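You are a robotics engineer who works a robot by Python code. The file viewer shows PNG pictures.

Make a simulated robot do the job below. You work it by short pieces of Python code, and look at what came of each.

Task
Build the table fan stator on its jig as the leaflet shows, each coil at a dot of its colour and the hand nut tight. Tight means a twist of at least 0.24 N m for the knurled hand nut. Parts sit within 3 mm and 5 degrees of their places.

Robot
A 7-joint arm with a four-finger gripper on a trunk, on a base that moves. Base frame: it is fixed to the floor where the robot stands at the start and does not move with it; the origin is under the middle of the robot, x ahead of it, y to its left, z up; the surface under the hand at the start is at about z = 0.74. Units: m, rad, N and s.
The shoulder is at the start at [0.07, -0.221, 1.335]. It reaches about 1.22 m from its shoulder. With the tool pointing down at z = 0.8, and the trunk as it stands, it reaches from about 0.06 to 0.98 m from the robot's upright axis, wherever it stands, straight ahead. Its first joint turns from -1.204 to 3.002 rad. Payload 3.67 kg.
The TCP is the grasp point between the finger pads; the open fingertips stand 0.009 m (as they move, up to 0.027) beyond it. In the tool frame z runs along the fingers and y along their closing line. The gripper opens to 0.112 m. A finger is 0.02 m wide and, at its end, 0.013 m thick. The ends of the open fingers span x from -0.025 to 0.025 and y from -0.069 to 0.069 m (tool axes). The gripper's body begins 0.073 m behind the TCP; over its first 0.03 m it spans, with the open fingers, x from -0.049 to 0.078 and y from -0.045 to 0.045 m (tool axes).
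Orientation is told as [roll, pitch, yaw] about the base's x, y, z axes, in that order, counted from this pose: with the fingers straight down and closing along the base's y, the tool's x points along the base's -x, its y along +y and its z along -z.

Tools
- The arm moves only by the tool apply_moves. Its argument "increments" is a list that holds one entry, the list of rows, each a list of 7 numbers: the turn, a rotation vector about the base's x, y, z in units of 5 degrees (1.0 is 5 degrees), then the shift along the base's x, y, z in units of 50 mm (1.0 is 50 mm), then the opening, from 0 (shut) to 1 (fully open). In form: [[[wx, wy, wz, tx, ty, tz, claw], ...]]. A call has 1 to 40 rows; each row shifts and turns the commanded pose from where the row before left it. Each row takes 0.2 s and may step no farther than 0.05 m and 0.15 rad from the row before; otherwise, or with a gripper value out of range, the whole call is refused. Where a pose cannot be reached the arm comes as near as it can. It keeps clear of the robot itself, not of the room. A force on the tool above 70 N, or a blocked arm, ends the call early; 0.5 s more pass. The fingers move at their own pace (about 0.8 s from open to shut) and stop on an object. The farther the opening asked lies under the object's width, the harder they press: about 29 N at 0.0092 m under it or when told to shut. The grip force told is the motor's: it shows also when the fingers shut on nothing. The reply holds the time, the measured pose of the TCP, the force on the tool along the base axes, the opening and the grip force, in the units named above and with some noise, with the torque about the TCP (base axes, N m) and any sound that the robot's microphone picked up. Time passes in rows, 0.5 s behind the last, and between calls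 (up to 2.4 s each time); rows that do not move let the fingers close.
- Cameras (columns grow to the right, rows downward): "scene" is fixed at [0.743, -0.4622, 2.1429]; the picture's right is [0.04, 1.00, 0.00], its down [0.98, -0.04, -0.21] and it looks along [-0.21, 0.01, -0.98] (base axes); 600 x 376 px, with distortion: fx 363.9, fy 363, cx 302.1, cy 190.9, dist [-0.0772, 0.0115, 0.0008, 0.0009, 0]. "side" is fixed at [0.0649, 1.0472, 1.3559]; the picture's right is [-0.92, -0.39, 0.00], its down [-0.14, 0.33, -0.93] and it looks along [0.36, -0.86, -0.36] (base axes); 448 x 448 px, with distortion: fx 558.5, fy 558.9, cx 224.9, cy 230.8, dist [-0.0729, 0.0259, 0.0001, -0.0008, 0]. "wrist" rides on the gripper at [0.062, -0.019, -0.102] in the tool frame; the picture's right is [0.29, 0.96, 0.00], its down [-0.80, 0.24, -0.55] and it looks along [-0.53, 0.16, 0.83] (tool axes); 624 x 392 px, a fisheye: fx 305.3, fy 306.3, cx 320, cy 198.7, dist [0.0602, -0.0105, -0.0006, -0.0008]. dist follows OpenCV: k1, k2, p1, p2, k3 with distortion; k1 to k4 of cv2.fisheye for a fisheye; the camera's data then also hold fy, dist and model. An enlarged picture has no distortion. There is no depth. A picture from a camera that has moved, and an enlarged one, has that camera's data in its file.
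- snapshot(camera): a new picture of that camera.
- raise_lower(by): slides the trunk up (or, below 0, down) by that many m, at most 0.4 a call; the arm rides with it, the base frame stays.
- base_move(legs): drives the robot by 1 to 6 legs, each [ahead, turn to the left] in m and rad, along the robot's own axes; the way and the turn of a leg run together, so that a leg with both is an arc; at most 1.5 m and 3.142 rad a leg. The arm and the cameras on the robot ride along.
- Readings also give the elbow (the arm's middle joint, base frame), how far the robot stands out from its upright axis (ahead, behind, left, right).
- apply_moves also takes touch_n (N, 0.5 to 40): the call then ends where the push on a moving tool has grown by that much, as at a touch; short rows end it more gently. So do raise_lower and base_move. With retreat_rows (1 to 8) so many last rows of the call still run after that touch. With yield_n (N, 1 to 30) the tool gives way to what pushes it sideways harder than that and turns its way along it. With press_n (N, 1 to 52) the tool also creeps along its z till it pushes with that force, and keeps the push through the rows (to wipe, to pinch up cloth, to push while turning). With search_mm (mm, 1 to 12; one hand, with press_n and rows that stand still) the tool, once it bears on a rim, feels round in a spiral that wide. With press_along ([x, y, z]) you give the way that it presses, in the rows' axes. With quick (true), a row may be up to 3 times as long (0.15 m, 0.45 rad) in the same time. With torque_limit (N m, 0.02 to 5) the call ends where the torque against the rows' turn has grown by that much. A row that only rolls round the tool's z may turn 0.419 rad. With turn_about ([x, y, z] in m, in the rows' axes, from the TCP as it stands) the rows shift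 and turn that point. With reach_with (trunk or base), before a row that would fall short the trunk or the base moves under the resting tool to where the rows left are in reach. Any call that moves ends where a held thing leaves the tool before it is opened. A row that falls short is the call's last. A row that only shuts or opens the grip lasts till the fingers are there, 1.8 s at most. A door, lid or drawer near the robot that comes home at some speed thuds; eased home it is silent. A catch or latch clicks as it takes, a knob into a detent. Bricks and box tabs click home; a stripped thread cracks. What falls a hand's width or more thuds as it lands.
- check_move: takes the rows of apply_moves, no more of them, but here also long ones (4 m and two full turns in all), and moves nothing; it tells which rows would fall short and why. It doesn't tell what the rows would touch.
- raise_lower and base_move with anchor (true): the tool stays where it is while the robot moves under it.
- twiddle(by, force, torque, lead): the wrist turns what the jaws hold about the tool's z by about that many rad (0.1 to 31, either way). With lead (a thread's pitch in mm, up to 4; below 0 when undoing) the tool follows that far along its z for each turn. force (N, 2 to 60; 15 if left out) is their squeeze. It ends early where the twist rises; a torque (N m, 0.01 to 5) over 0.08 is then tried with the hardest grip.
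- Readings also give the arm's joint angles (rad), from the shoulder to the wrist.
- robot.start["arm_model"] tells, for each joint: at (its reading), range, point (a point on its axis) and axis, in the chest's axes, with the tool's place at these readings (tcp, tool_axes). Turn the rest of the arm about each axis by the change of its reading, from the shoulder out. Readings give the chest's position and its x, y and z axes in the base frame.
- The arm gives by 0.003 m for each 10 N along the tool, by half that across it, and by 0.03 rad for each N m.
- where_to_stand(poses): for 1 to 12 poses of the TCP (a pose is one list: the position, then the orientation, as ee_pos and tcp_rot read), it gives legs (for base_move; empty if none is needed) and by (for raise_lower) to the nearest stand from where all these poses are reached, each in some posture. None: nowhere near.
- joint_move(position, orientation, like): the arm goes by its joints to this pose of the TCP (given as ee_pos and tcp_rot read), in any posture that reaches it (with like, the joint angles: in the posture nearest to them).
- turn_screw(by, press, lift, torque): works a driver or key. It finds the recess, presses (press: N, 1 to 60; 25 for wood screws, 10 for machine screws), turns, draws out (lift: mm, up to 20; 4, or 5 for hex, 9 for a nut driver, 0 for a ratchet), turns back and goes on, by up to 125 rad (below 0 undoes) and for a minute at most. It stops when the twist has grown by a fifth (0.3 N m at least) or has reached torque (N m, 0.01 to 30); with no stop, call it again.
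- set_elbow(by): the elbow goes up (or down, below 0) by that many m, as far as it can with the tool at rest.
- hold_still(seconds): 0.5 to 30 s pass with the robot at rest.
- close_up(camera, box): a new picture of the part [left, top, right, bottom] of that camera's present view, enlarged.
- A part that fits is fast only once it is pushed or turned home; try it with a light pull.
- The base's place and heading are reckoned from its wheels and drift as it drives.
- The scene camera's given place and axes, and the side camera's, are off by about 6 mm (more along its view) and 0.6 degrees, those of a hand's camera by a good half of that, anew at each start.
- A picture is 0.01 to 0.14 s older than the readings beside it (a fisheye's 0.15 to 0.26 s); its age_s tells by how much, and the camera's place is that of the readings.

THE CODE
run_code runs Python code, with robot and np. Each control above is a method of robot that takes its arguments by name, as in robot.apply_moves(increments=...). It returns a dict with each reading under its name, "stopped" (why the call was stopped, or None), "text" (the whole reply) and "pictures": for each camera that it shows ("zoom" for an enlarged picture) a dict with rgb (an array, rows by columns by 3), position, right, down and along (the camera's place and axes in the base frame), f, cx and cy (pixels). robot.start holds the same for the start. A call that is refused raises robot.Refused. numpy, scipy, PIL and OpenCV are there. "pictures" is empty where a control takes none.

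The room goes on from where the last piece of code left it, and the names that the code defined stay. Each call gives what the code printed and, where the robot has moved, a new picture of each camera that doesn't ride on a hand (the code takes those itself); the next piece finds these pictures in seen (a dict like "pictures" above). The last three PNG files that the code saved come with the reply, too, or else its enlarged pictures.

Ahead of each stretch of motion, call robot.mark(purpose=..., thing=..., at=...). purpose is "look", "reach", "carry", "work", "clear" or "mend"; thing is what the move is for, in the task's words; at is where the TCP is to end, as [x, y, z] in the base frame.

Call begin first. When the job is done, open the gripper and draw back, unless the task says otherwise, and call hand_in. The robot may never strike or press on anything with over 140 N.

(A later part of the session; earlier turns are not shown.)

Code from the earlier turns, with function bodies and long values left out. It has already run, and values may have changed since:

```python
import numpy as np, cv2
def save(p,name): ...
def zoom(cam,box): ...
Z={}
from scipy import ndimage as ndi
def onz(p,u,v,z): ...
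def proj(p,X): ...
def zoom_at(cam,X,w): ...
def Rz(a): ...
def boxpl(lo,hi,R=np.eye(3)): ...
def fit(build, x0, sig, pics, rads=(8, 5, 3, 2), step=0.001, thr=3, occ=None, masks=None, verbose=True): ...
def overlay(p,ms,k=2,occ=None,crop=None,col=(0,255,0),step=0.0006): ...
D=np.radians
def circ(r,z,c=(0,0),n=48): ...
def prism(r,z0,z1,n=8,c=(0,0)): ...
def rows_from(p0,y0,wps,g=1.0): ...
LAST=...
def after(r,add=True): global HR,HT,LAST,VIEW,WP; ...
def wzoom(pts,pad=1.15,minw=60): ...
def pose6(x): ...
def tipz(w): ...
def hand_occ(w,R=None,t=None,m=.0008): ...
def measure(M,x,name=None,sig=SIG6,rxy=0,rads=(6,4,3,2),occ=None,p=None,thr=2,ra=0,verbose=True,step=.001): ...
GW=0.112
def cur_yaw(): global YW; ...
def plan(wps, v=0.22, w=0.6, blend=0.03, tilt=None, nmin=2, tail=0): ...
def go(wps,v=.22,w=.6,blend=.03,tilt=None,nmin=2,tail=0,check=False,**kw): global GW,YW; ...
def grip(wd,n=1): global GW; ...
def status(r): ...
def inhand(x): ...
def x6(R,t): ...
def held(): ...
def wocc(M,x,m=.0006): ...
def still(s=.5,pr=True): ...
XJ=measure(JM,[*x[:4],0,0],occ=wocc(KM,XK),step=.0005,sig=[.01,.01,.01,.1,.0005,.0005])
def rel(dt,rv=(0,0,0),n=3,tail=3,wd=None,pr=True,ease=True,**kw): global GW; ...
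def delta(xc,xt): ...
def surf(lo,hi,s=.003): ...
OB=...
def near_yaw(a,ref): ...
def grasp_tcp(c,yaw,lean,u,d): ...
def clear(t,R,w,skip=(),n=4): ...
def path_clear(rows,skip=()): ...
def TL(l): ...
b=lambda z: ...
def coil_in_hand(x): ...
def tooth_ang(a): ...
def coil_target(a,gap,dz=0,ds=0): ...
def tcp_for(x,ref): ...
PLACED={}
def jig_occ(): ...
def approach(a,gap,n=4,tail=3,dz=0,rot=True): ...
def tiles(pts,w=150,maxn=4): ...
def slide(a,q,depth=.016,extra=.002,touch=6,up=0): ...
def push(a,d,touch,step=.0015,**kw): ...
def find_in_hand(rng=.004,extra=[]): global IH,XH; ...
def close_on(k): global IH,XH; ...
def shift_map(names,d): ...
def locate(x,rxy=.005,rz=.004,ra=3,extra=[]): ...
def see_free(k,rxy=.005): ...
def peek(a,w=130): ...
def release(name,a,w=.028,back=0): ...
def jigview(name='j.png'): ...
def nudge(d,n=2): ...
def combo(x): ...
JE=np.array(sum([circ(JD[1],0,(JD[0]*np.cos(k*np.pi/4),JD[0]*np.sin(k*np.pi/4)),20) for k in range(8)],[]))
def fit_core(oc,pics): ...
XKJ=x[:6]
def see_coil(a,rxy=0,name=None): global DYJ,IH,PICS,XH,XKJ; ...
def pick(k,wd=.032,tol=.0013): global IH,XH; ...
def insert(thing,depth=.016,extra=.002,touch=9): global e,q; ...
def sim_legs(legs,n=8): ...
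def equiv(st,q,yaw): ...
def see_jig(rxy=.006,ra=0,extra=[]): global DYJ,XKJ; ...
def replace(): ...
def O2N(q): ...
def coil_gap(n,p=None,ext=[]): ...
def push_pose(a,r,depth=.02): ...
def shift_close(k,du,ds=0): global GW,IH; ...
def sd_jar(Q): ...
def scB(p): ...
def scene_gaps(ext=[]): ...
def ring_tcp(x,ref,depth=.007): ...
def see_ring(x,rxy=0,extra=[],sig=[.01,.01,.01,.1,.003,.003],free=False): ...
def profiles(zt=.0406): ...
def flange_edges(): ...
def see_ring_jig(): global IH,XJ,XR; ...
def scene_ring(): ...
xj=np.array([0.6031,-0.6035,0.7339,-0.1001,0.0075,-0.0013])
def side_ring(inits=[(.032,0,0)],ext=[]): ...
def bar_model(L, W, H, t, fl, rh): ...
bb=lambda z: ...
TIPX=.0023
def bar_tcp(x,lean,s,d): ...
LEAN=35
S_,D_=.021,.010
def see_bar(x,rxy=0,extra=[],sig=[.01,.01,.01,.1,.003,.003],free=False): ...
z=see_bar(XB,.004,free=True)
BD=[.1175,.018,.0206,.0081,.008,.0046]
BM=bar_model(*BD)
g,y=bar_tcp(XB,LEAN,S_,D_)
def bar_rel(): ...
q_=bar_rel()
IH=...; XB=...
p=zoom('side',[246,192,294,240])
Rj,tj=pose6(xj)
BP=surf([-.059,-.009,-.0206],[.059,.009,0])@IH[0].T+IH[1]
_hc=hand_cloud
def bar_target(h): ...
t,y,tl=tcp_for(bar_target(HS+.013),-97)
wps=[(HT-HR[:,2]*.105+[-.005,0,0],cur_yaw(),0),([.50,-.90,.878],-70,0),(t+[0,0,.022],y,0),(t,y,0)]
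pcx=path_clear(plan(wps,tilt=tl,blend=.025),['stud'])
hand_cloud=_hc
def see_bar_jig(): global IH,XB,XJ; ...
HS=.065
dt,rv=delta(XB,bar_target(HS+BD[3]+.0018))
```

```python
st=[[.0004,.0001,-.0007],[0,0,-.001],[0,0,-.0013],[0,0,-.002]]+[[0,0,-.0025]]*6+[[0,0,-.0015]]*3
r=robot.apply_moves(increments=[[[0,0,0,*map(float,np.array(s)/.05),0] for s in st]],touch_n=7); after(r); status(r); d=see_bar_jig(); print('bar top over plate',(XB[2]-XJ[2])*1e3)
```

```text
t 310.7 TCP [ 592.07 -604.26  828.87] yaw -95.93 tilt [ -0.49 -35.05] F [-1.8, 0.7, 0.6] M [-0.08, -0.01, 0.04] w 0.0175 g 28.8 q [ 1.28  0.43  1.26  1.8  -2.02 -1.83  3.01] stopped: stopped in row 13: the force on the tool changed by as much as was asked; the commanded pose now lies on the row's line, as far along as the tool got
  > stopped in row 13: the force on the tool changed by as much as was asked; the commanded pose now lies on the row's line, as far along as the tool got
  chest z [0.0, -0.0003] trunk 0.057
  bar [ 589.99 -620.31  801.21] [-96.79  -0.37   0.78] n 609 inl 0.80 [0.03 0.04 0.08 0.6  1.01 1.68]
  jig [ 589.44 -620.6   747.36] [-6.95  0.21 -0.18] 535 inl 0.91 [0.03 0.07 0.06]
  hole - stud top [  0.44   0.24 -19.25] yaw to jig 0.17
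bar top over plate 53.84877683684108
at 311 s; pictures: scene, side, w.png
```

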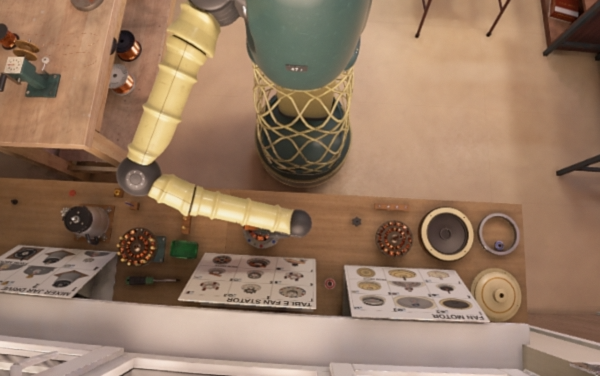

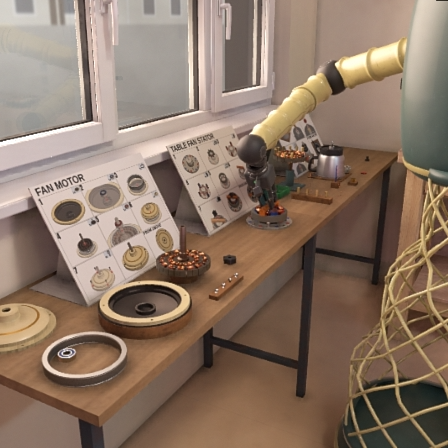

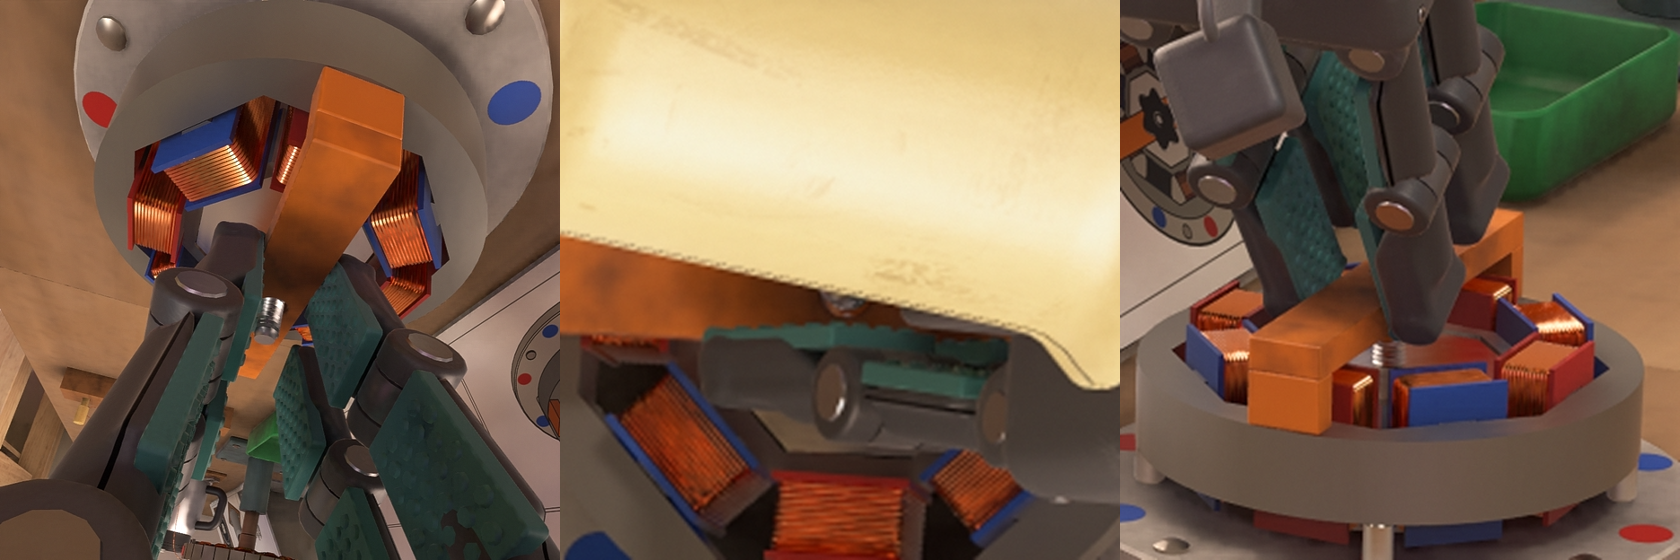

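```python
robot.mark(purpose='clear',thing='clamp bar',at=list(HT-HR[:,2]*.05)); grip(.026)
p=scB(zoom_at('scene',[.5809,-.246,.76],40)); a=p['rgb'][88:288,200:400]
m=(p['rgb'][...,0].astype(int)-p['rgb'][...,2])<28; m=ndi.binary_fill_holes(ndi.binary_opening(m,iterations=2)); lab,n=ndi.label(m); m=lab==lab[188,300]
cn=max(cv2.findContours(m.astype(np.uint8),cv2.RETR_EXTERNAL,cv2.CHAIN_APPROX_NONE)[0],key=len)[:,0]; Q=np.array([onz(p,u,v,.756) for u,v in cn]); c=Q.mean(0); rr=np.hypot(*(Q-c)[:,:2].T); th=np.arctan2(*(Q-c)[:,1::-1].T)
ph=np.angle((rr*np.exp(6j*th)).sum()-rr.mean()*np.exp(6j*th).sum())/6; print(c,np.degrees(ph),rr.min(),rr.max())
b=zoom('side',[218,247,242,271]); save(np.hstack([cv2.resize(i,(500,500),interpolation=cv2.INTER_CUBIC) for i in(a,b['rgb'],Z['w_nut0']['rgb'])]),'w.png'); print(b['f'],np.linalg.norm(np.array([.58,-.246,.75])-b['position']))
XN=np.r_[c[0]-.002,c[1]-.002,.761,ph,0,0]
for ref in(-6,54,114):
    y=np.degrees(ph); y+=60*np.round((ref-y)/60); g=XN[:3]+[0,0,.017]
    wps=[(HT-HR[:,2]*.05,cur_yaw(),.028),(g+[0,0,.08],y,.046),(g+[0,0,.035],y,.046)]
    rows=plan(wps,v=.15,w=.7); print(ref,len(rows),robot.check_move(increments=[rows+rows_from(g+[0,0,.035],y,[(g,y),(g+[0,0,.09],y),([.59,-.62,.86],y),([.59,-.62,.84],y)])])['text'][:250])
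```

```text
t 311.2 TCP [ 592.24 -604.65  828.55] yaw -95.94 tilt [ -0.51 -35.04] F [0.0, 0.1, -0.7] M [-0.03, 0.01, 0.0] w 0.0258 g 0.1 q [ 1.28  0.43  1.26  1.8  -2.02 -1.83  3.01] stopped: None
  > mean force: [-0.26, 0.27, 0.15]
  chest z [0.0002, -0.0004] trunk 0.057
[ 0.5887 -0.2538  0.756 ] -4.062818016932141 0.01392418678988793 0.01902076754207928
8488.7 1.518159761026487
-6 17 every row is in reach
54 25 every row is in reach
114 32 every row is in reach
at 311 s; pictures: scene, side, w.png
```

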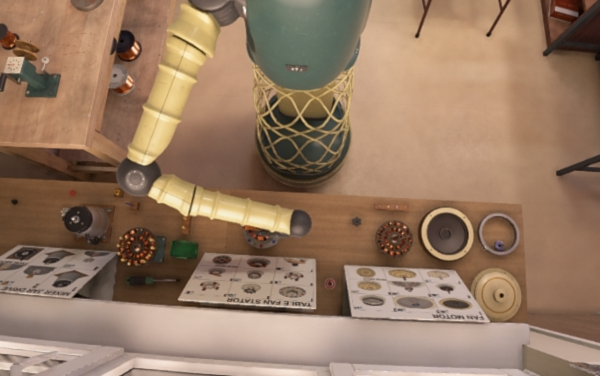

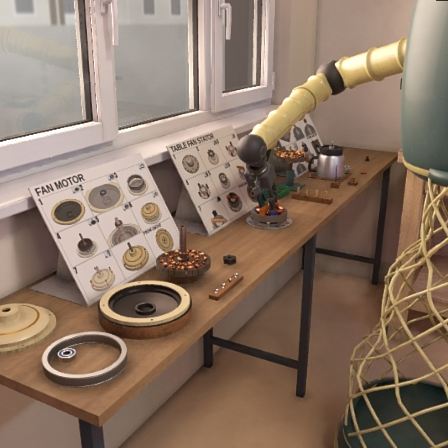

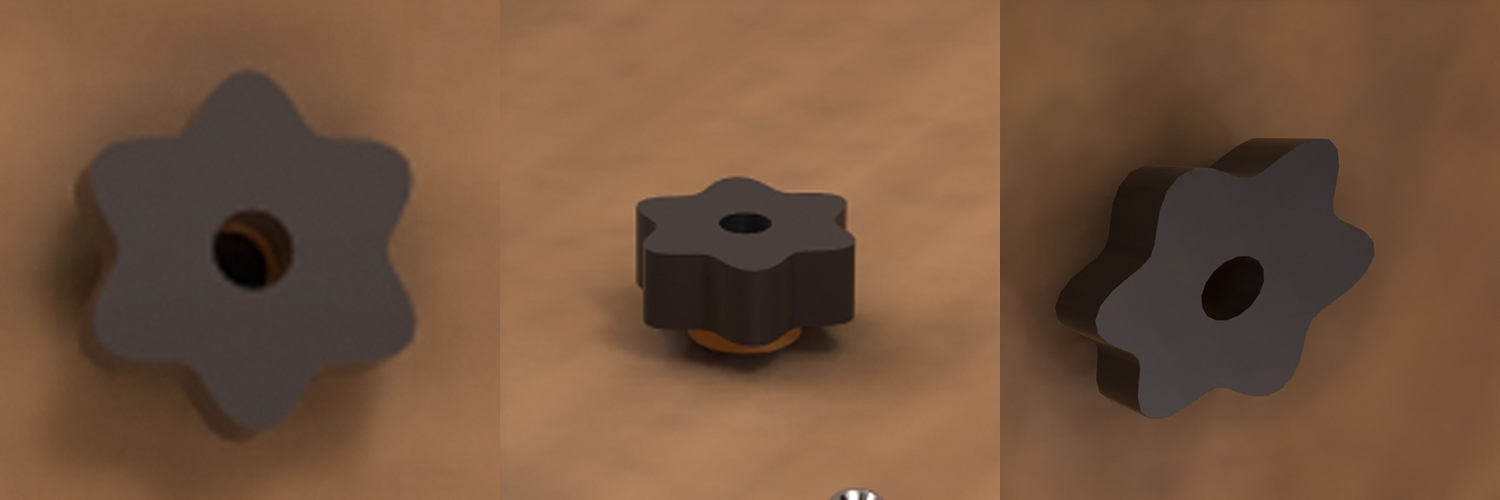

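```python
y=np.degrees(ph)+60; g=XN[:3]+[0,0,.018]
robot.mark(purpose='reach',thing='hand nut',at=list(g))
go([(HT-HR[:,2]*.055,cur_yaw(),.028),(g+[0,0,.075],y,.046),(g+[0,0,.03],y,.046)],v=.15,w=.7,tail=5,check=True); still(.5,False)
def nut_model(r0,r1,r2,h,rh):
    a=np.arange(73)*2*np.pi/72; r=r0+r1*np.cos(6*a)+r2*np.cos(12*a); E=[]
    for z in(0,-h):
        q=np.c_[r*np.cos(a),r*np.sin(a),np.full(73,z)]; E+=[(q[i],q[i+1]) for i in range(72)]
    C=[]
    for i in range(0,72,2):
        e=q[i+2]-q[i]; n=np.array([e[1],-e[0],0])/np.linalg.norm(e)
        C.append((np.array([n,Rz(a[i]-.01)@[0,-1,0],Rz(a[i+2]+.01)@[0,1,0],[0,0,1],[0,0,-1]]),np.array([n@q[i]-.0003,0,0,0,h])))
    return E+circ(rh,0,n=24),C
ND=[.0163,.0023,.0001,.013,.00415]; NM=nut_model(*ND)
XN=measure(NM,XN,rxy=.005,sig=[.01,.01,.01,.1,.002,.002],rads=(12,8,5,3)); p=measure.p
z=fit(lambda z:(*nut_model(*z[6:]),*pose6(z)),[*XN,*ND],[.01,.01,.01,.1,.002,.002,1e-5,5e-4,3e-4,.001,3e-4],[p],rads=(6,4,3,2),occ=[hand_occ(.046,m=.002)]); print(z*1e3)
save(overlay(p,[(*nut_model(*z[6:]),*pose6(z))],k=1),'w.png')
p=scB(zoom_at('scene',[.5809,-.246,.76],40)); z2=fit(lambda z:(*nut_model(*z[6:]),*pose6(z)),[c[0]+.0006,c[1]-.0008,.762,ph,0,0,*z[6:]],[.003,.003,1e-5,.1,1e-5,1e-5,5e-4,5e-4,3e-4,1e-5,3e-4],[p],rads=(4,3,2)); print(z2*1e3)
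b=zoom('side',[246,192,294,240])['rgb']; save(np.hstack([cv2.resize(i,(560,560),interpolation=cv2.INTER_CUBIC) for i in(b,zoom_at('scene',[.5921,-.6093,.78],66)['rgb'][:,112:488])]),'j.png')
```

```text
t 317.3 TCP [ 586.8  -254.9   808.36] yaw 56.37 tilt [-0.06 -0.07] F [-0.2, -0.8, -0.3] M [0.0, -0.01, 0.0] w 0.0469 g 0.1 q [ 1.41 -0.01  1.12  1.61 -1.77 -1.14  0.58] stopped: None
  > mean force: [0.15, 0.1, -0.52]
  chest z [0.0001, -0.0002] trunk 0.057
  err [ 0.11  0.93 -0.64]
None pos [ 586.07 -256.41  759.88] ang [-4.1   0.01  0.01] n 125 med 0.48 inl 0.71
n [(124, 128)] med|r| 0.16 inl 0.93
[ 586.1036 -256.2396  759.4702  -71.0047    0.1028    0.0645   16.3       2.454    -0.0227   12.9826    4.1533]
n [(18, 134)] med|r| 0.59 inl 0.09
[ 589.1763 -254.9933  762.      -80.916     0.       -0.       16.283     2.4765   -0.2165   12.9826    4.1533]
at 318 s; pictures: scene, side, w.png, j.png
```

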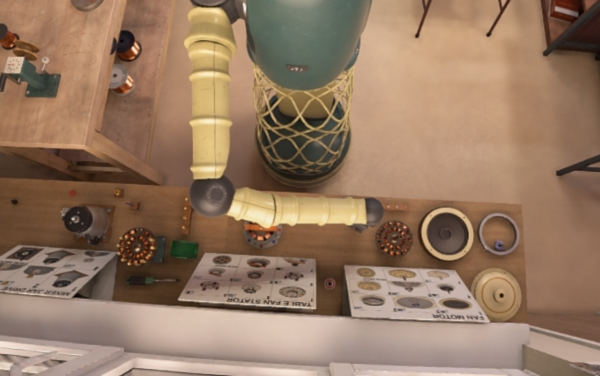

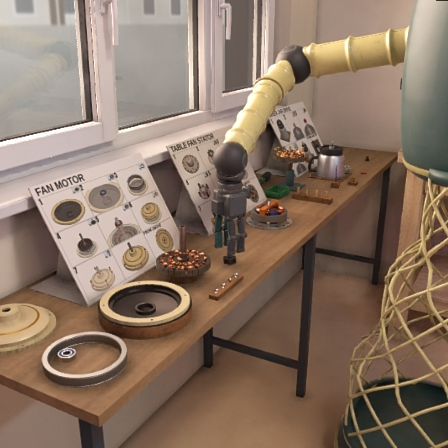

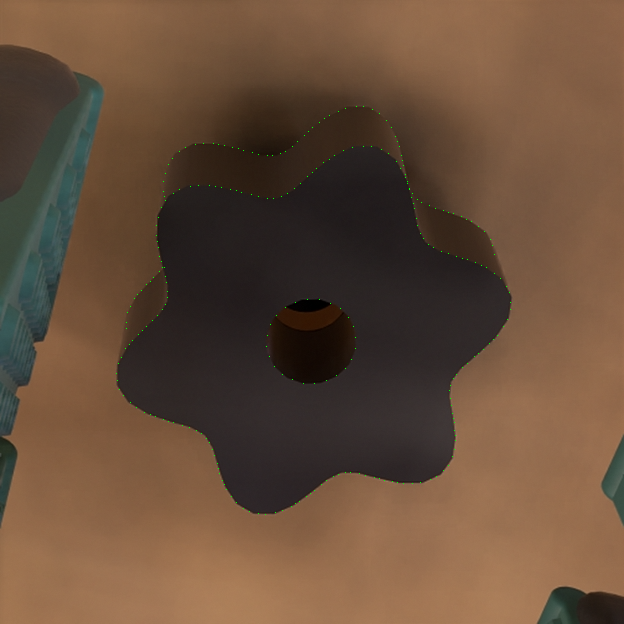

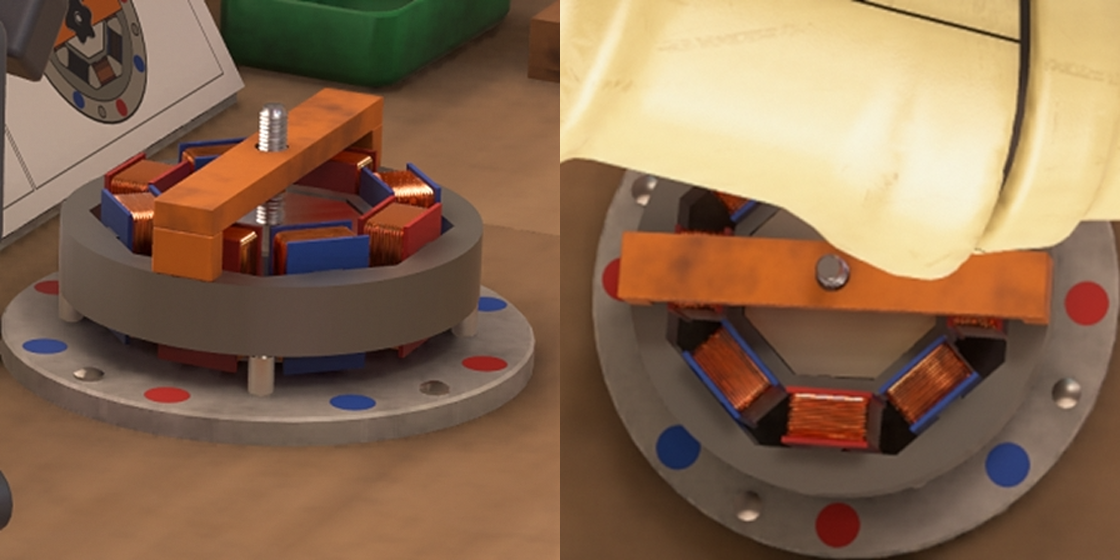

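```python
p=scB(Z['s4']); z2=fit(lambda z:(*nut_model(*z[6:]),*pose6(z)),[c[0]+.0006,c[1]-.0008,.76,ph,0,0,*z[6:]],[.003,.003,1e-5,.1,1e-5,1e-5,5e-4,5e-4,3e-4,1e-5,3e-4],[p],rads=(4,3,2)); print(z2*1e3)
ND=list(z[6:]); NM=nut_model(*ND); XN=z[:6]; y=np.degrees(XN[3])+60.3
g=XN[:3]+[0,0,tipz(.033)+TIPX-.0135]+Rz(D(y))@[-.0008,0,0]
go([(g,y,.043)],v=.05,tail=3)
def see_nut(x,rxy=.003):
    global XN,IH
    XN=measure(NM,x,rxy=rxy,sig=[.01,.01,.01,.1,.01,.01],rads=(8,5,3,2),step=.0005); IH=inhand(XN); print('  in hand',(IH[1]*1e3).round(2),'axis',IH[0][:,2]); save(measure.im,'w.png')
see_nut(XN)
```

```text
n [(132, 135)] med|r| 0.11 inl 0.93
[ 588.9495 -254.3581  760.      -69.837     0.        0.       16.7008    2.2673    0.0512   12.9826    3.9941]
t 319.7 TCP [ 583.94 -257.74  775.31] yaw 55.81 tilt [-0.05 -0.02] F [0.1, 0.0, -0.4] M [0.02, -0.02, 0.02] w 0.0436 g 0.1 q [ 1.37 -0.02  1.09  1.58 -1.8  -1.11  0.58] stopped: None
  > mean force: [0.37, 0.09, 0.05]
  chest z [0.0002, 0.0] trunk 0.057
  err [-1.72 -0.84  0.04]
None pos [ 585.25 -256.38  759.49] ang [-4.11  0.03 -0.02] n 295 med 0.20 inl 0.95
  in hand [-1.86 -0.31 15.82] axis [ 0.0003 -0.0008 -1.    ]
at 320 s; pictures: scene, side, w.png
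```

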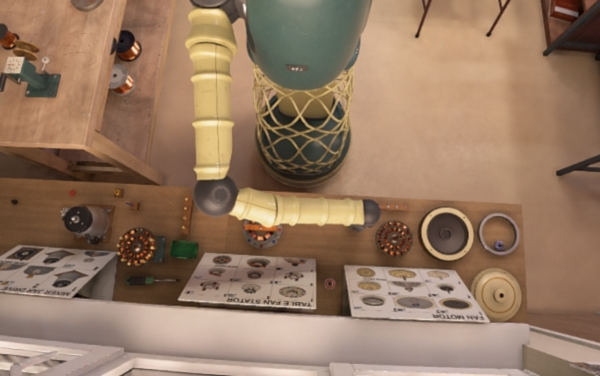

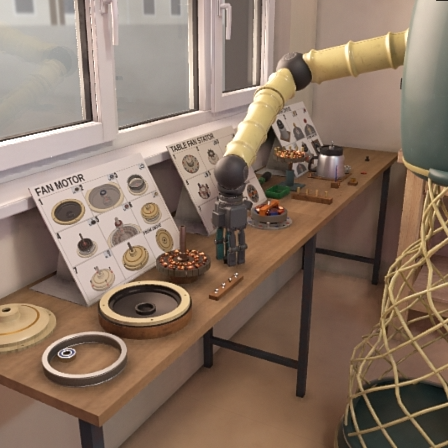

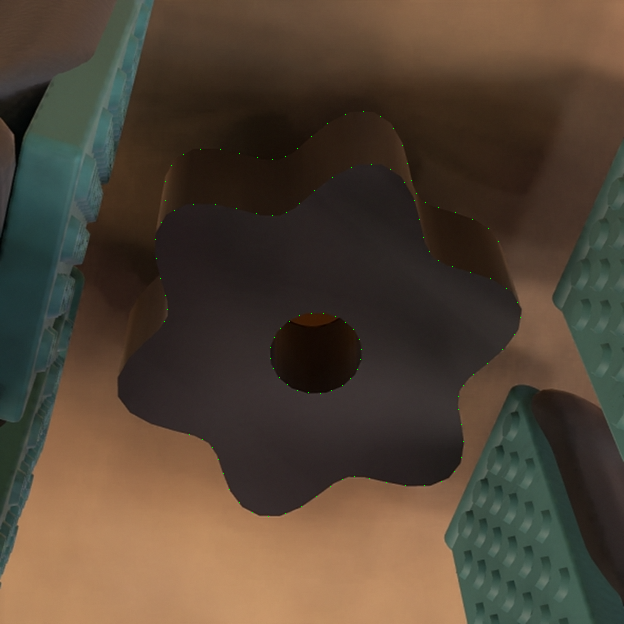

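```python
ND=[.0165,.0025,0,.0131,.0042]; NM=nut_model(*ND); see_nut(XN)
d=HR@[IH[1][0]+.0009,IH[1][1],0]+[0,0,-.0008]
r=robot.apply_moves(increments=[[[0,0,0,*map(float,d/.05/2),GW/.112]]*2+[[0]*6+[GW/.112],[0]*6+[.02/.112]]]); GW=.02; after(r); status(r); see_nut(XN)
```

```text
None pos [ 585.45 -255.65  758.09] ang [-4.1  -0.02 -0.01] n 294 med 0.19 inl 0.96
  in hand [-2.58 -0.06 17.22] axis [-0.0007 -0.0006 -1.    ]
t 320.9 TCP [ 586.03 -256.41  772.28] yaw 55.82 tilt [-0.06  0.09] F [-0.6, -0.2, 0.6] M [0.0, -0.05, -0.01] w 0.0333 g 28.3 q [ 1.37 -0.03  1.09  1.57 -1.79 -1.11  0.58] stopped: None
  > mean force: [-0.07, 0.11, 0.05]
  chest z [0.0002, -0.0001] trunk 0.057
None pos [ 586.26 -256.37  756.56] ang [-4.2   0.3   0.39] n 210 med 0.17 inl 0.95
  in hand [-0.19 -0.15 15.73] axis [ 0.002  -0.0096 -1.    ]
at 321 s; pictures: scene, side, w.png
```

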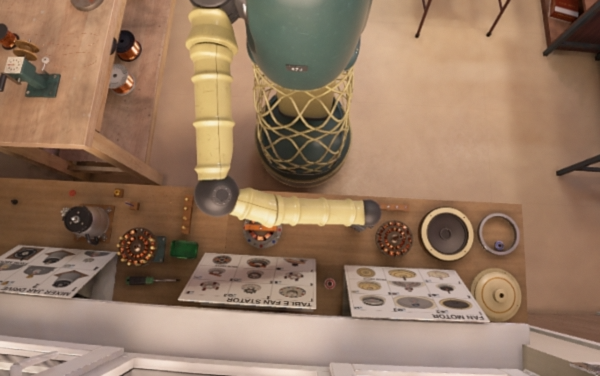

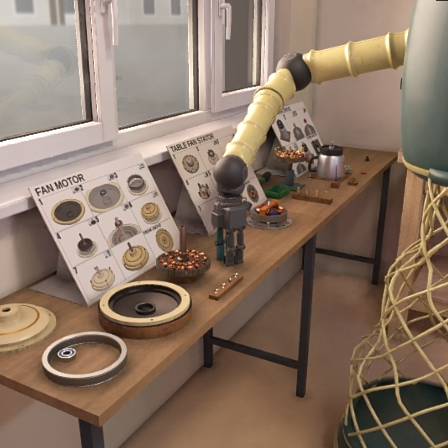

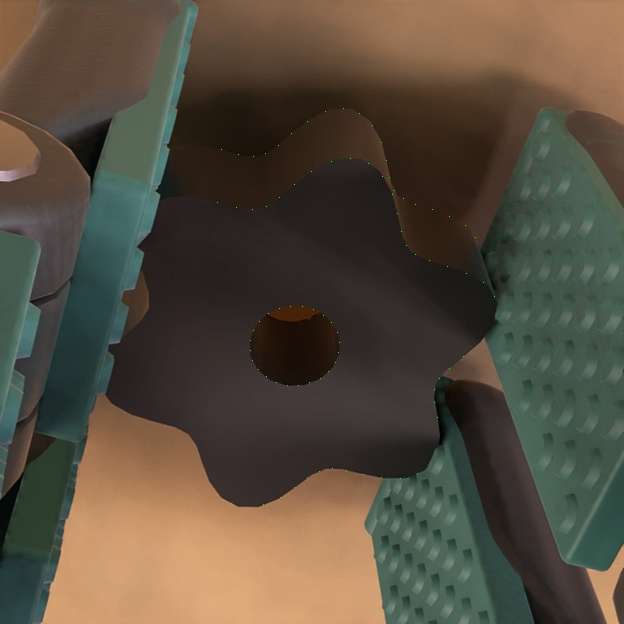

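```python
HN=.0193; XJ=np.array([.5905,-.6200,.7462,D(-6.86),0,0]); XBJ=bar_target(.0526); y=cur_yaw()
t=XJ[:3]+[0,0,HS+HN+.006+IH[1][2]]
robot.mark(purpose='carry',thing='hand nut',at=list(t-[0,0,.007]))
go([(HT+[0,-.005,.07],y,GW),(t+[0,.02,.018],y,GW),(t,y,GW)],v=.13,blend=.03,tail=5,check=True); still(.5,False)
def see_nut_jig():
    global XJ
    see_nut(held(),0)
    oc=wocc((None,[prism(.02,-.02,0,12)]),XN,0)+wocc((None,[prism(.005,0,.066,12)]),XJ,0); XKJ[:3]=XJ[:3]+[0,0,.0318]; replace()
    oc+=sum([wocc((None,[boxpl([-.0075,-.0118,-.019],[.009,.0118,.019])]),x,.002) for x in PLACED.values()],[])+wocc(BM,bar_target(.0526),.002)
    M=(np.concatenate([JE,np.array(circ(.0595,.032,n=96))]),[prism(.0592,.012,.032,48)]); XJ=measure(M,[*XJ[:4],0,0],rxy=.004,occ=oc,sig=[.01,.01,.01,.005,.001,.001],verbose=False,step=.0005); im=measure.im
    print('  jig',(XJ[:3]*1e3).round(2),np.degrees(XJ[3:]).round(2),len(fit.last['r']),'inl %.2f'%fit.last['inl'])
    x2=fit(lambda x:(JE,M[1],*pose6(x)),[*XJ[:4],0,0],[.01,.01,.01,.005,.001,.001],[measure.p],rads=(3,2),occ=[oc+hand_occ(LAST['grip_width'])],verbose=False,step=.0005); print('  dots only',(x2[:3]*1e3).round(2)); XJ[:3]=(XJ[:3]+x2[:3])/2
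    d=XN[:3]+HR[:,2]*HN-XJ[:3]-[0,0,HS]; print('  nut mouth - stud top',(d*1e3).round(2))
    c=zoom('side',[257,186,285,214])['rgb']; save(np.hstack([im,cv2.resize(c,(624,624),interpolation=cv2.INTER_CUBIC)]),'w.png'); return d
d=see_nut_jig(); print(LAST['text'].split('joints allow')[-1][:60])
```

```text
t 325.8 TCP [ 589.59 -619.93  854.99] yaw 55.89 tilt [-0.02  0.  ] F [-0.1, 0.5, -0.9] M [-0.02, -0.01, 0.04] w 0.0333 g 28.7 q [ 1.58  0.64  1.    1.98 -1.8  -1.06  0.28] stopped: None
  > mean force: [-0.1, 0.02, -0.28]
  chest z [0.0002, -0.0004] trunk 0.057
  err [-0.91  0.07  2.76]
None pos [ 589.92 -619.94  839.33] ang [-4.19  0.41  0.36] n 218 med 0.21 inl 1.00
  in hand [-0.12 -0.19 15.66] axis [ 0.0025 -0.0096 -1.    ]
  jig [ 590.37 -617.83  745.7 ] [-6.8  -0.03  0.02] 458 inl 0.89
  dots only [ 590.4  -617.91  746.69]
  nut mouth - stud top [-0.46 -2.07  8.84]
t: 326.3
ee_pos: [0.5888, -0.6205, 0.8537]
tcp_rot: [0.0, 0.
at 326 s; pictures: scene, side, w.png
```

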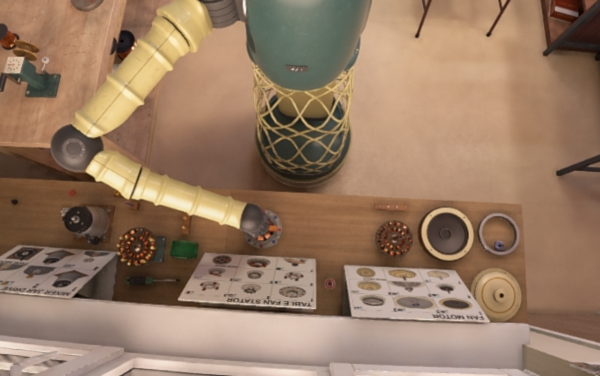

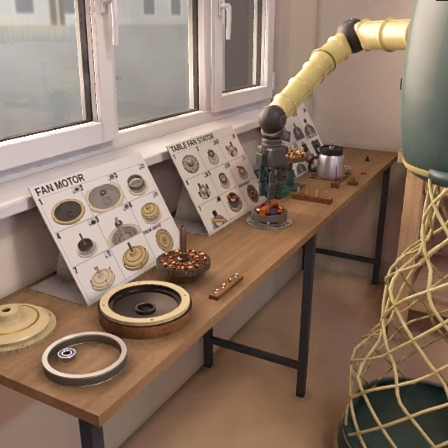

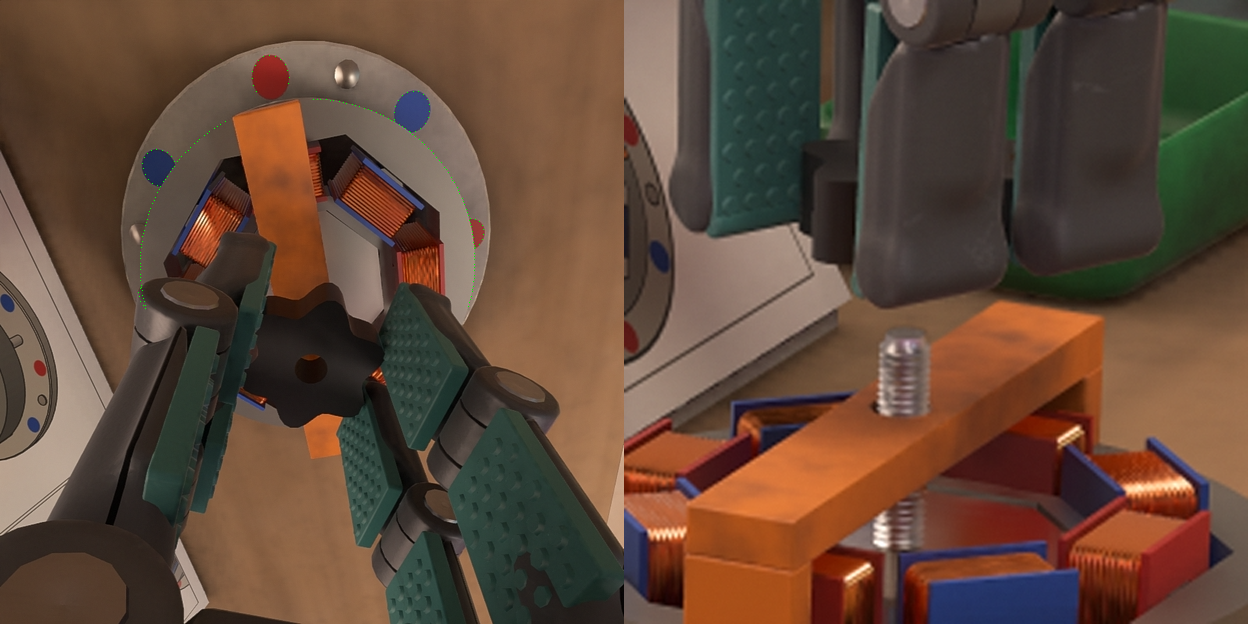

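```python
rel(np.array([0,0,.002])-d,n=4,tail=4); d=see_nut_jig()
if np.hypot(*d[:2])<.001:
    st=[[-d[0],-d[1],-.0006]]+[[0,0,-.001]]*7
    r=robot.apply_moves(increments=[[[0,0,0,*map(float,np.array(s)/.05),GW/.112] for s in st]],touch_n=5); after(r); status(r); d=see_nut_jig()
```

```text
t 328.0 TCP [ 590.86 -618.56  847.86] yaw 55.84 tilt [0.01 0.03] F [-0.8, 0.4, -0.8] M [0.0, 0.0, -0.02] w 0.0333 g 28.6 q [ 1.58  0.63  1.    1.97 -1.81 -1.05  0.28] stopped: None
  > mean force: [-0.12, -0.04, -0.69]
  chest z [0.0001, -0.0004] trunk 0.057
  asked [ 0.46  2.07 -6.84] went [ 1.17  1.37 -7.13]
None pos [ 591.07 -618.59  832.26] ang [-4.23  0.41  0.41] n 218 med 0.24 inl 1.00
  in hand [-0.1  -0.19 15.6 ] axis [ 0.0025 -0.0098 -0.9999]
  jig [ 590.93 -617.69  745.61] [-6.86 -0.05  0.01] 483 inl 0.93
  dots only [ 590.93 -617.77  746.66]
  nut mouth - stud top [ 0.14 -0.87  1.83]
t 330.0 TCP [ 591.16 -618.39  840.45] yaw 55.85 tilt [-0.01  0.05] F [-1.0, 1.0, 1.0] M [0.0, -0.02, -0.04] w 0.0333 g 28.7 q [ 1.57  0.63  0.99  1.96 -1.82 -1.04  0.28] stopped: None
  chest z [0.0, -0.0004] trunk 0.057
None pos [ 591.36 -618.32  824.57] ang [-4.24 -0.01  0.11] n 219 med 0.25 inl 0.99
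  in hand [-0.19 -0.13 15.87] axis [-0.0004 -0.0016 -1.    ]
  jig [ 591.37 -618.2   746.31] [-6.86 -0.04  0.03] 489 inl 0.94
  dots only [ 591.35 -618.25  747.32]
  nut mouth - stud top [-0.01 -0.11 -6.54]
at 330 s; pictures: scene, side, w.png
```

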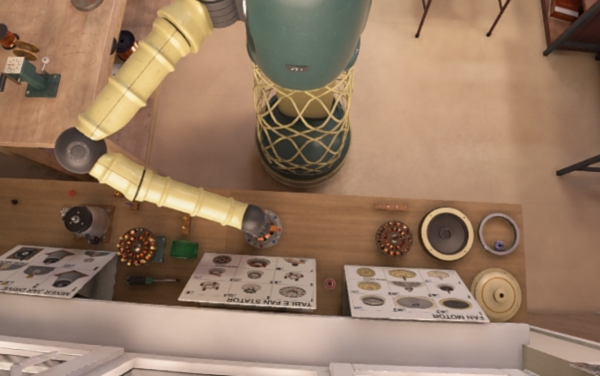

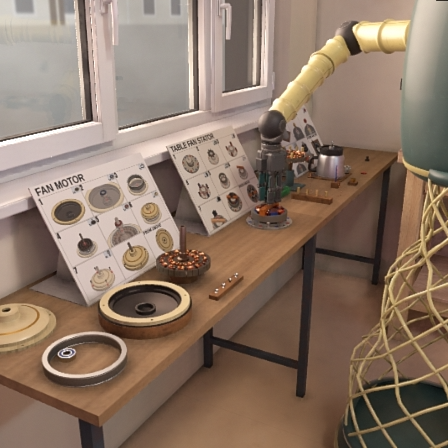

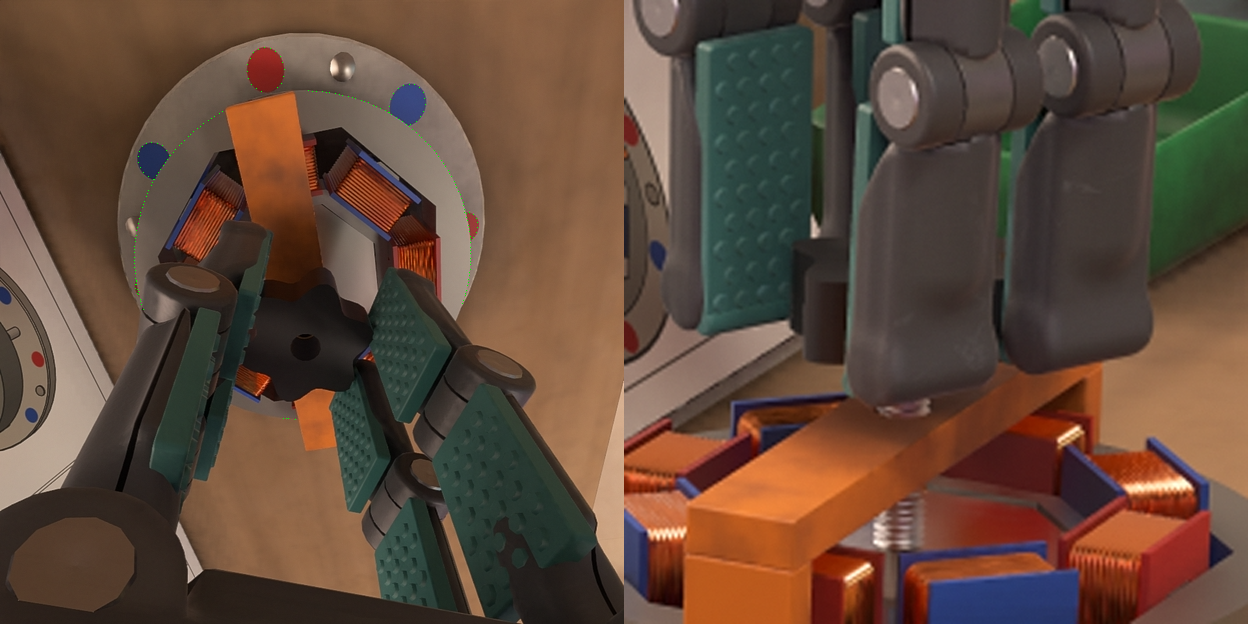

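```python
robot.mark(purpose='work',thing='hand nut',at=list(HT-[0,0,.006]))
ang=[0,.12,.25,.33,.33,.33,.33,.3,.2,.1]
r=robot.apply_moves(increments=[[[0,0,-a/D(5),0,0,0,GW/.112] for a in ang]],press_n=4,torque_limit=.15); YW=cur_yaw()-np.degrees(sum(ang))/2; after(r); status(r); d=see_nut_jig()
```

```text
t 332.7 TCP [ 591.33 -618.94  838.63] yaw -75.00 tilt [-0.06 -0.14] F [-2.0, -3.5, 3.5] M [0.01, -0.01, 0.03] w 0.0333 g 28.6 q [ 1.5   0.66  1.08  1.96 -1.85 -1.1   2.55] stopped: None
  chest z [-0.0001, -0.0006] trunk 0.057
None pos [ 591.26 -619.18  822.88] ang [-135.03   -0.09   -0.01] n 211 med 0.25 inl 0.91
  in hand [-0.17 -0.12 15.75] axis [-0.0008 -0.0008 -1.    ]
  jig [ 591.21 -619.97  744.88] [-7.52  0.07  0.06] 507 inl 0.84
  dots only [ 591.03 -619.54  745.88]
  nut mouth - stud top [ 0.14  0.53 -6.8 ]
at 333 s; pictures: scene, side, w.png
```

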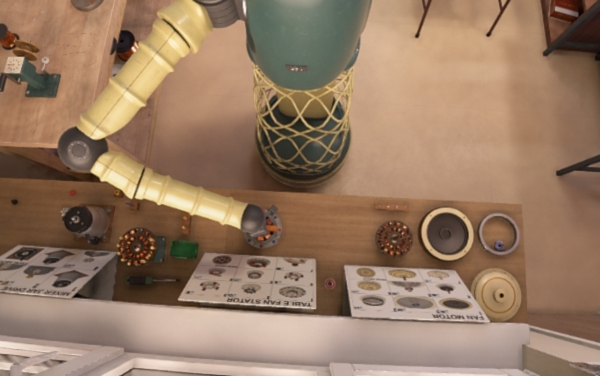

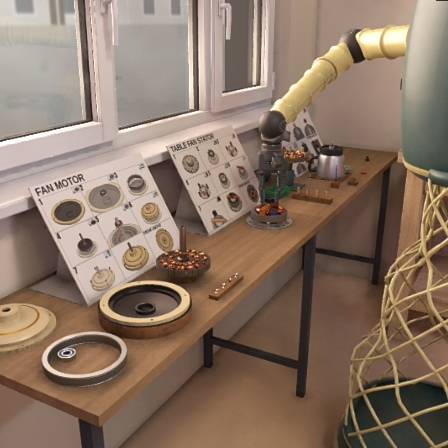

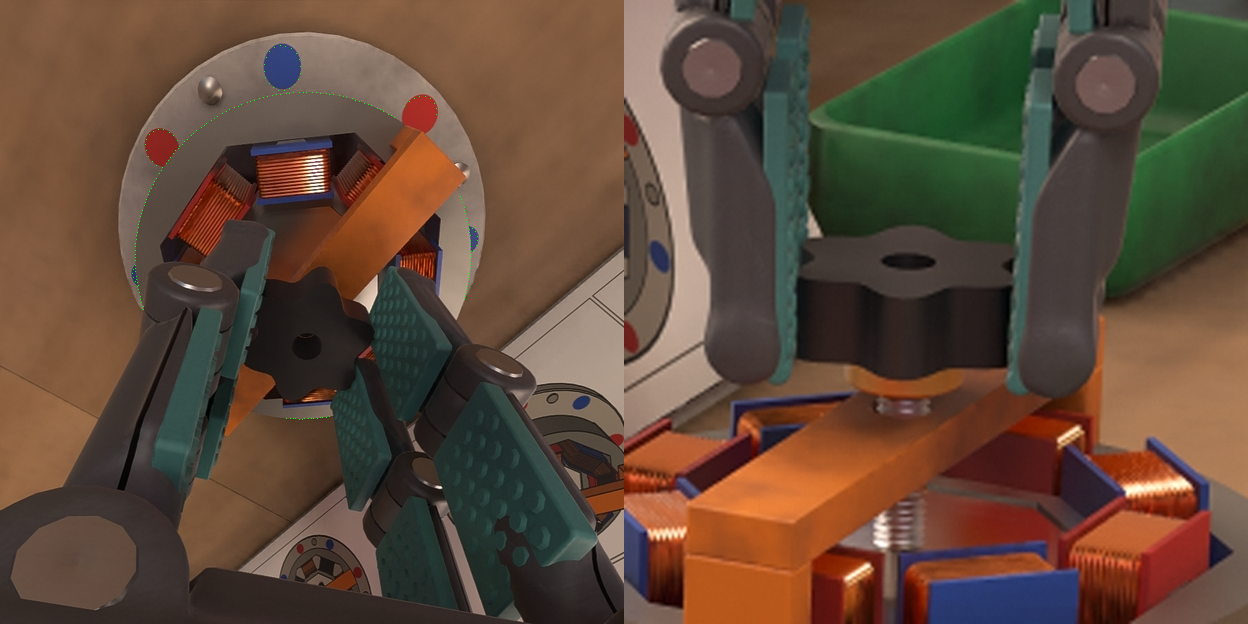

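```python
r=robot.twiddle(by=31,force=15,torque=.34,lead=1.25); after(r); print(r['text']); GW=r['grip_width']; print(HT,cur_yaw())
c=zoom('side',[257,190,285,218])['rgb']; a=wzoom(np.array([XJ[:3]+[0,0,.05]]),minw=280)['rgb']; save(np.hstack([a,cv2.resize(c,(624,624),interpolation=cv2.INTER_CUBIC)]),'w.png')
```

```text
t: 399.3
ee_pos: [0.5898, -0.6185, 0.8325]
tcp_rot: [-0.004, -0.007, 1.652]
wrist_force: [-0.2, 0.7, 0.4]
mean force: [-0.35, 0.57, 0.17]
ft_torque: [-0.02, -0.04, 0.04]
grip_width: 0.0503
grasp_force: 0.1
joint angles: [2.025, -0.094, 0.162, 1.955, -0.988, -0.12, -0.658]
elbow: [0.5191, -0.6716, 1.528]
trunk travel left (down, up): [-0.782, 0.058]
robot x, y, heading: [0.002, -0.4279, -0.14]
stands out: [0.672, 0.28, 0.3, 0.3]
chest position: [-0.0011, -0.4268, 1.3337]
chest axes: [[0.9896, -0.1439, -0.0002], [0.1439, 0.9896, 0.0002], [0.0002, -0.0003, 1.0]]
fingers rolled: 23.161
strokes: 10
stopped: the twist at the wrist rose to the torque asked for
[ 0.5901 -0.6183  0.8326] 94.70760523395114
at 399 s; pictures: scene, side, w.png
```

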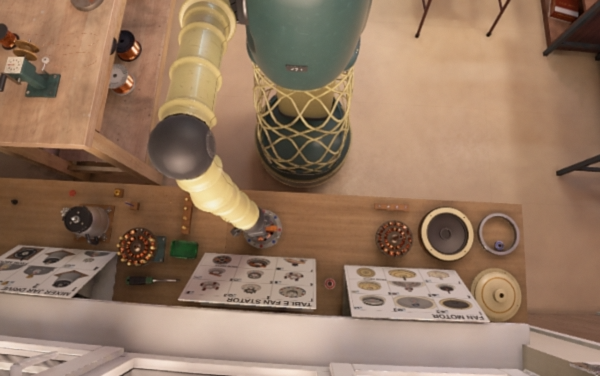

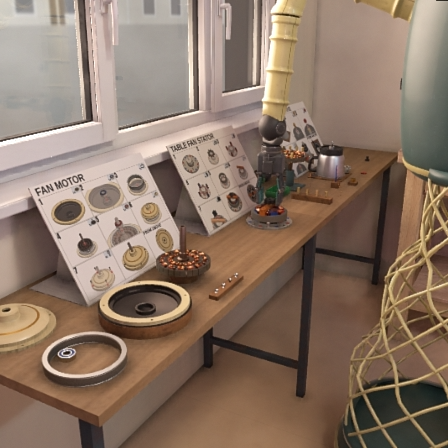

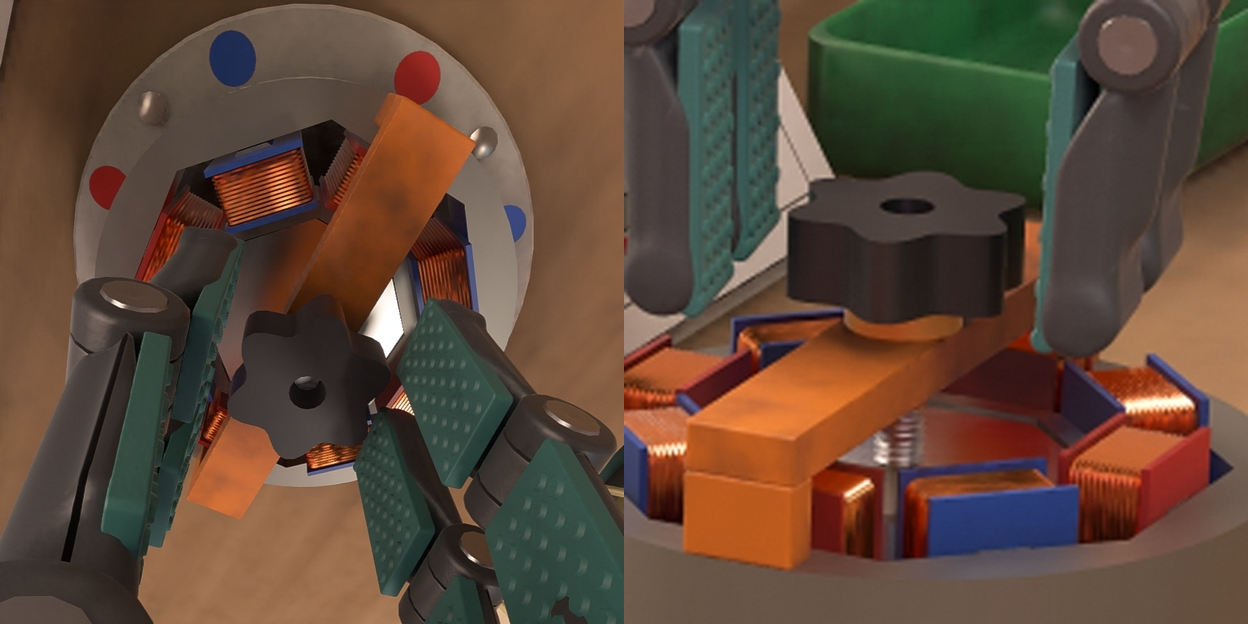

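```python
p=zoom('side',[256,192,286,222]); Rj,tj=pose6(xj); oc=hand_occ(LAST['grip_width'],Rj@Rz(-XJ[3])@HR,tj+Rj@[0,0,HT[2]-.7462-.002],m=.003)
XN=measure(NM,[HT[0],HT[1],.818,0,0,0],rxy=.003,ra=30,sig=[.01,.01,.01,.1,.01,.01],rads=(8,5,3,2),step=.0005)
bn=lambda z:(*NM,Rj@Rz(z[1]),tj+Rj@[z[2],0,z[0]]); zn=fit(bn,[.072,XN[3]+D(6.86),0],[.003,.05,.001],[p],rads=(8,5,3,2),occ=[oc]); print('nut top',zn*1e3)
b2=lambda z:(*BM,Rj@Rz(np.pi/2+z[1]),tj+Rj@[z[2],z[3],z[0]]); ocn=wocc((None,[prism(.02,-.0135,0,12),prism(.0105,-.021,0,12)]),x6(Rj,tj+Rj@[0,0,zn[0]]))
zb=fit(b2,[.0528,0,0,0],[.003,.03,.001,.0004],[p],rads=(6,4,3,2),occ=[oc+ocn]); print('bar top',zb*1e3,np.degrees(zb[1]))
b3=lambda z:(circ(z[1],z[0]),[prism(z[1]-.0003,z[0],z[0]+.01,24)],Rj,tj+Rj@[zn[2],0,0]); zc=fit(b3,[.0535,.0088],[.002,.001],[p],rads=(4,3,2),occ=[wocc(NM,x6(*bn(zn)[2:]))],thr=1,step=.0004); print('collar bottom',zc*1e3)
save(np.hstack([overlay(p,[bn(zn),b2(zb),b3(zc)],k=1.5,step=.001),cv2.resize(zoom('side',[262,197,278,213])['rgb'],(672,672),interpolation=cv2.INTER_CUBIC)]),'w.png')
```

```text
None pos [ 590.19 -617.7   818.02] ang [-24.12   0.04  -0.06] n 324 med 0.21 inl 0.96
n [(121, 122)] med|r| 0.23 inl 0.95
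nut top [  71.7629 -306.7063   -0.0954]
n [(290, 302)] med|r| 0.27 inl 0.77
bar top [52.7674  4.8323  0.4863 -0.0267] 0.2768682927146052
n [(54, 54)] med|r| 0.27 inl 0.96
collar bottom [53.1021  9.0027]
at 399 s; pictures: w.png
```

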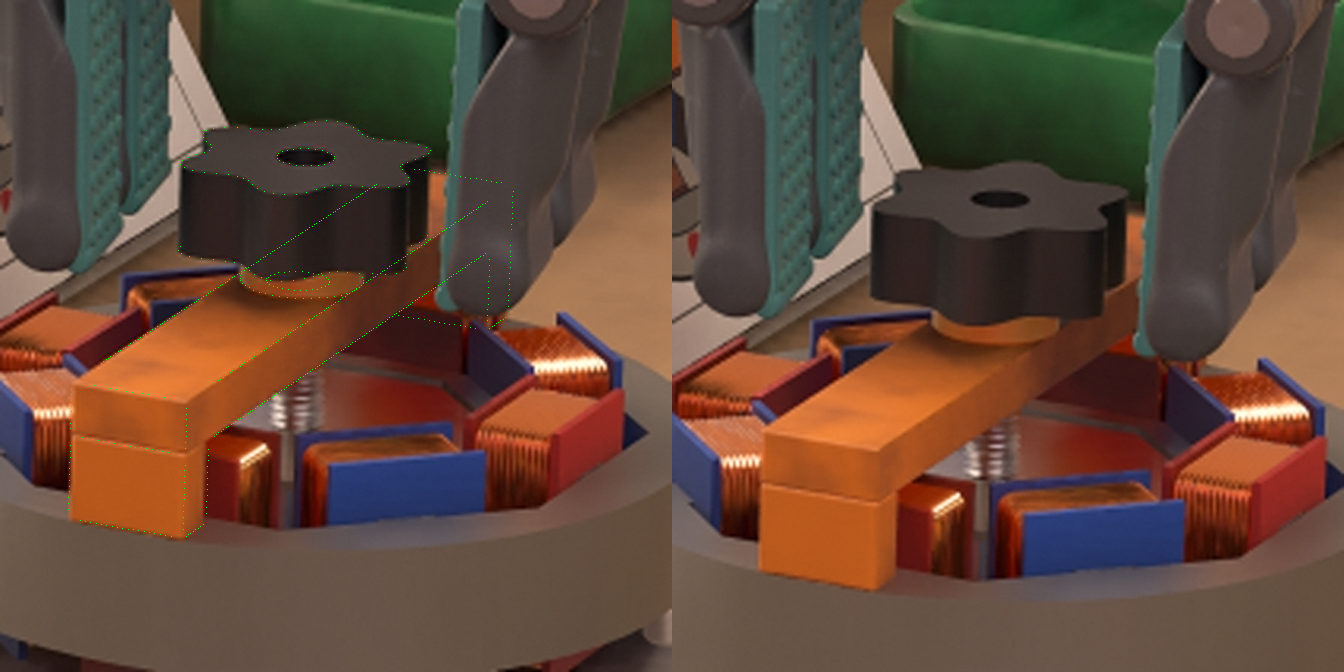

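```python
YW=cur_yaw(); t=np.array([.50,-.75,1.0]); robot.mark(purpose='clear',thing='hand nut',at=list(t))
go([(HT+[0,0,.07],YW,.075),(t,YW,.112)],v=.15,blend=.035,tail=2,check=True)
ims=[]
for k,b in dict(s2=[110,175,210,238],s3=[110,225,210,288],s5=[370,190,470,253],s6=[440,200,540,263],s1=[50,175,150,238]).items():
    ims.append(cv2.resize(np.vstack([Z[k]['rgb'],zoom('scene',b)['rgb']]),None,fx=.62,fy=.62,interpolation=cv2.INTER_AREA))
save(np.hstack(ims),'a.png')
z=side_ring([(.032,0,0)])
save(np.hstack([cv2.resize(i,(620,620),interpolation=cv2.INTER_CUBIC) for i in(zoom('side',[244,189,296,241])['rgb'],zoom_at('scene',[.5921,-.6093,.765],70)['rgb'][:,112:488],zoom('side',[268,135,358,225])['rgb'])]),'j.png')
```

```text
t 402.1 TCP [ 498.46 -748.21 1000.61] yaw 94.97 tilt [ 0.2  -0.04] F [1.0, -0.9, 0.5] M [0.02, 0.03, 0.04] w 0.1095 g 0.0 q [ 2.4   0.22  0.06  2.28 -1.05 -0.24 -0.87] stopped: None
  > mean force: [0.02, -0.2, 0.2]
  chest z [0.0004, 0.0] trunk 0.058
  err [-1.54  1.79  0.61]
ring top over plate 31.84 [ 0.13 -0.04 -0.76] 0.8532289628180039
at 402 s; pictures: scene, side, a.png, j.png
```

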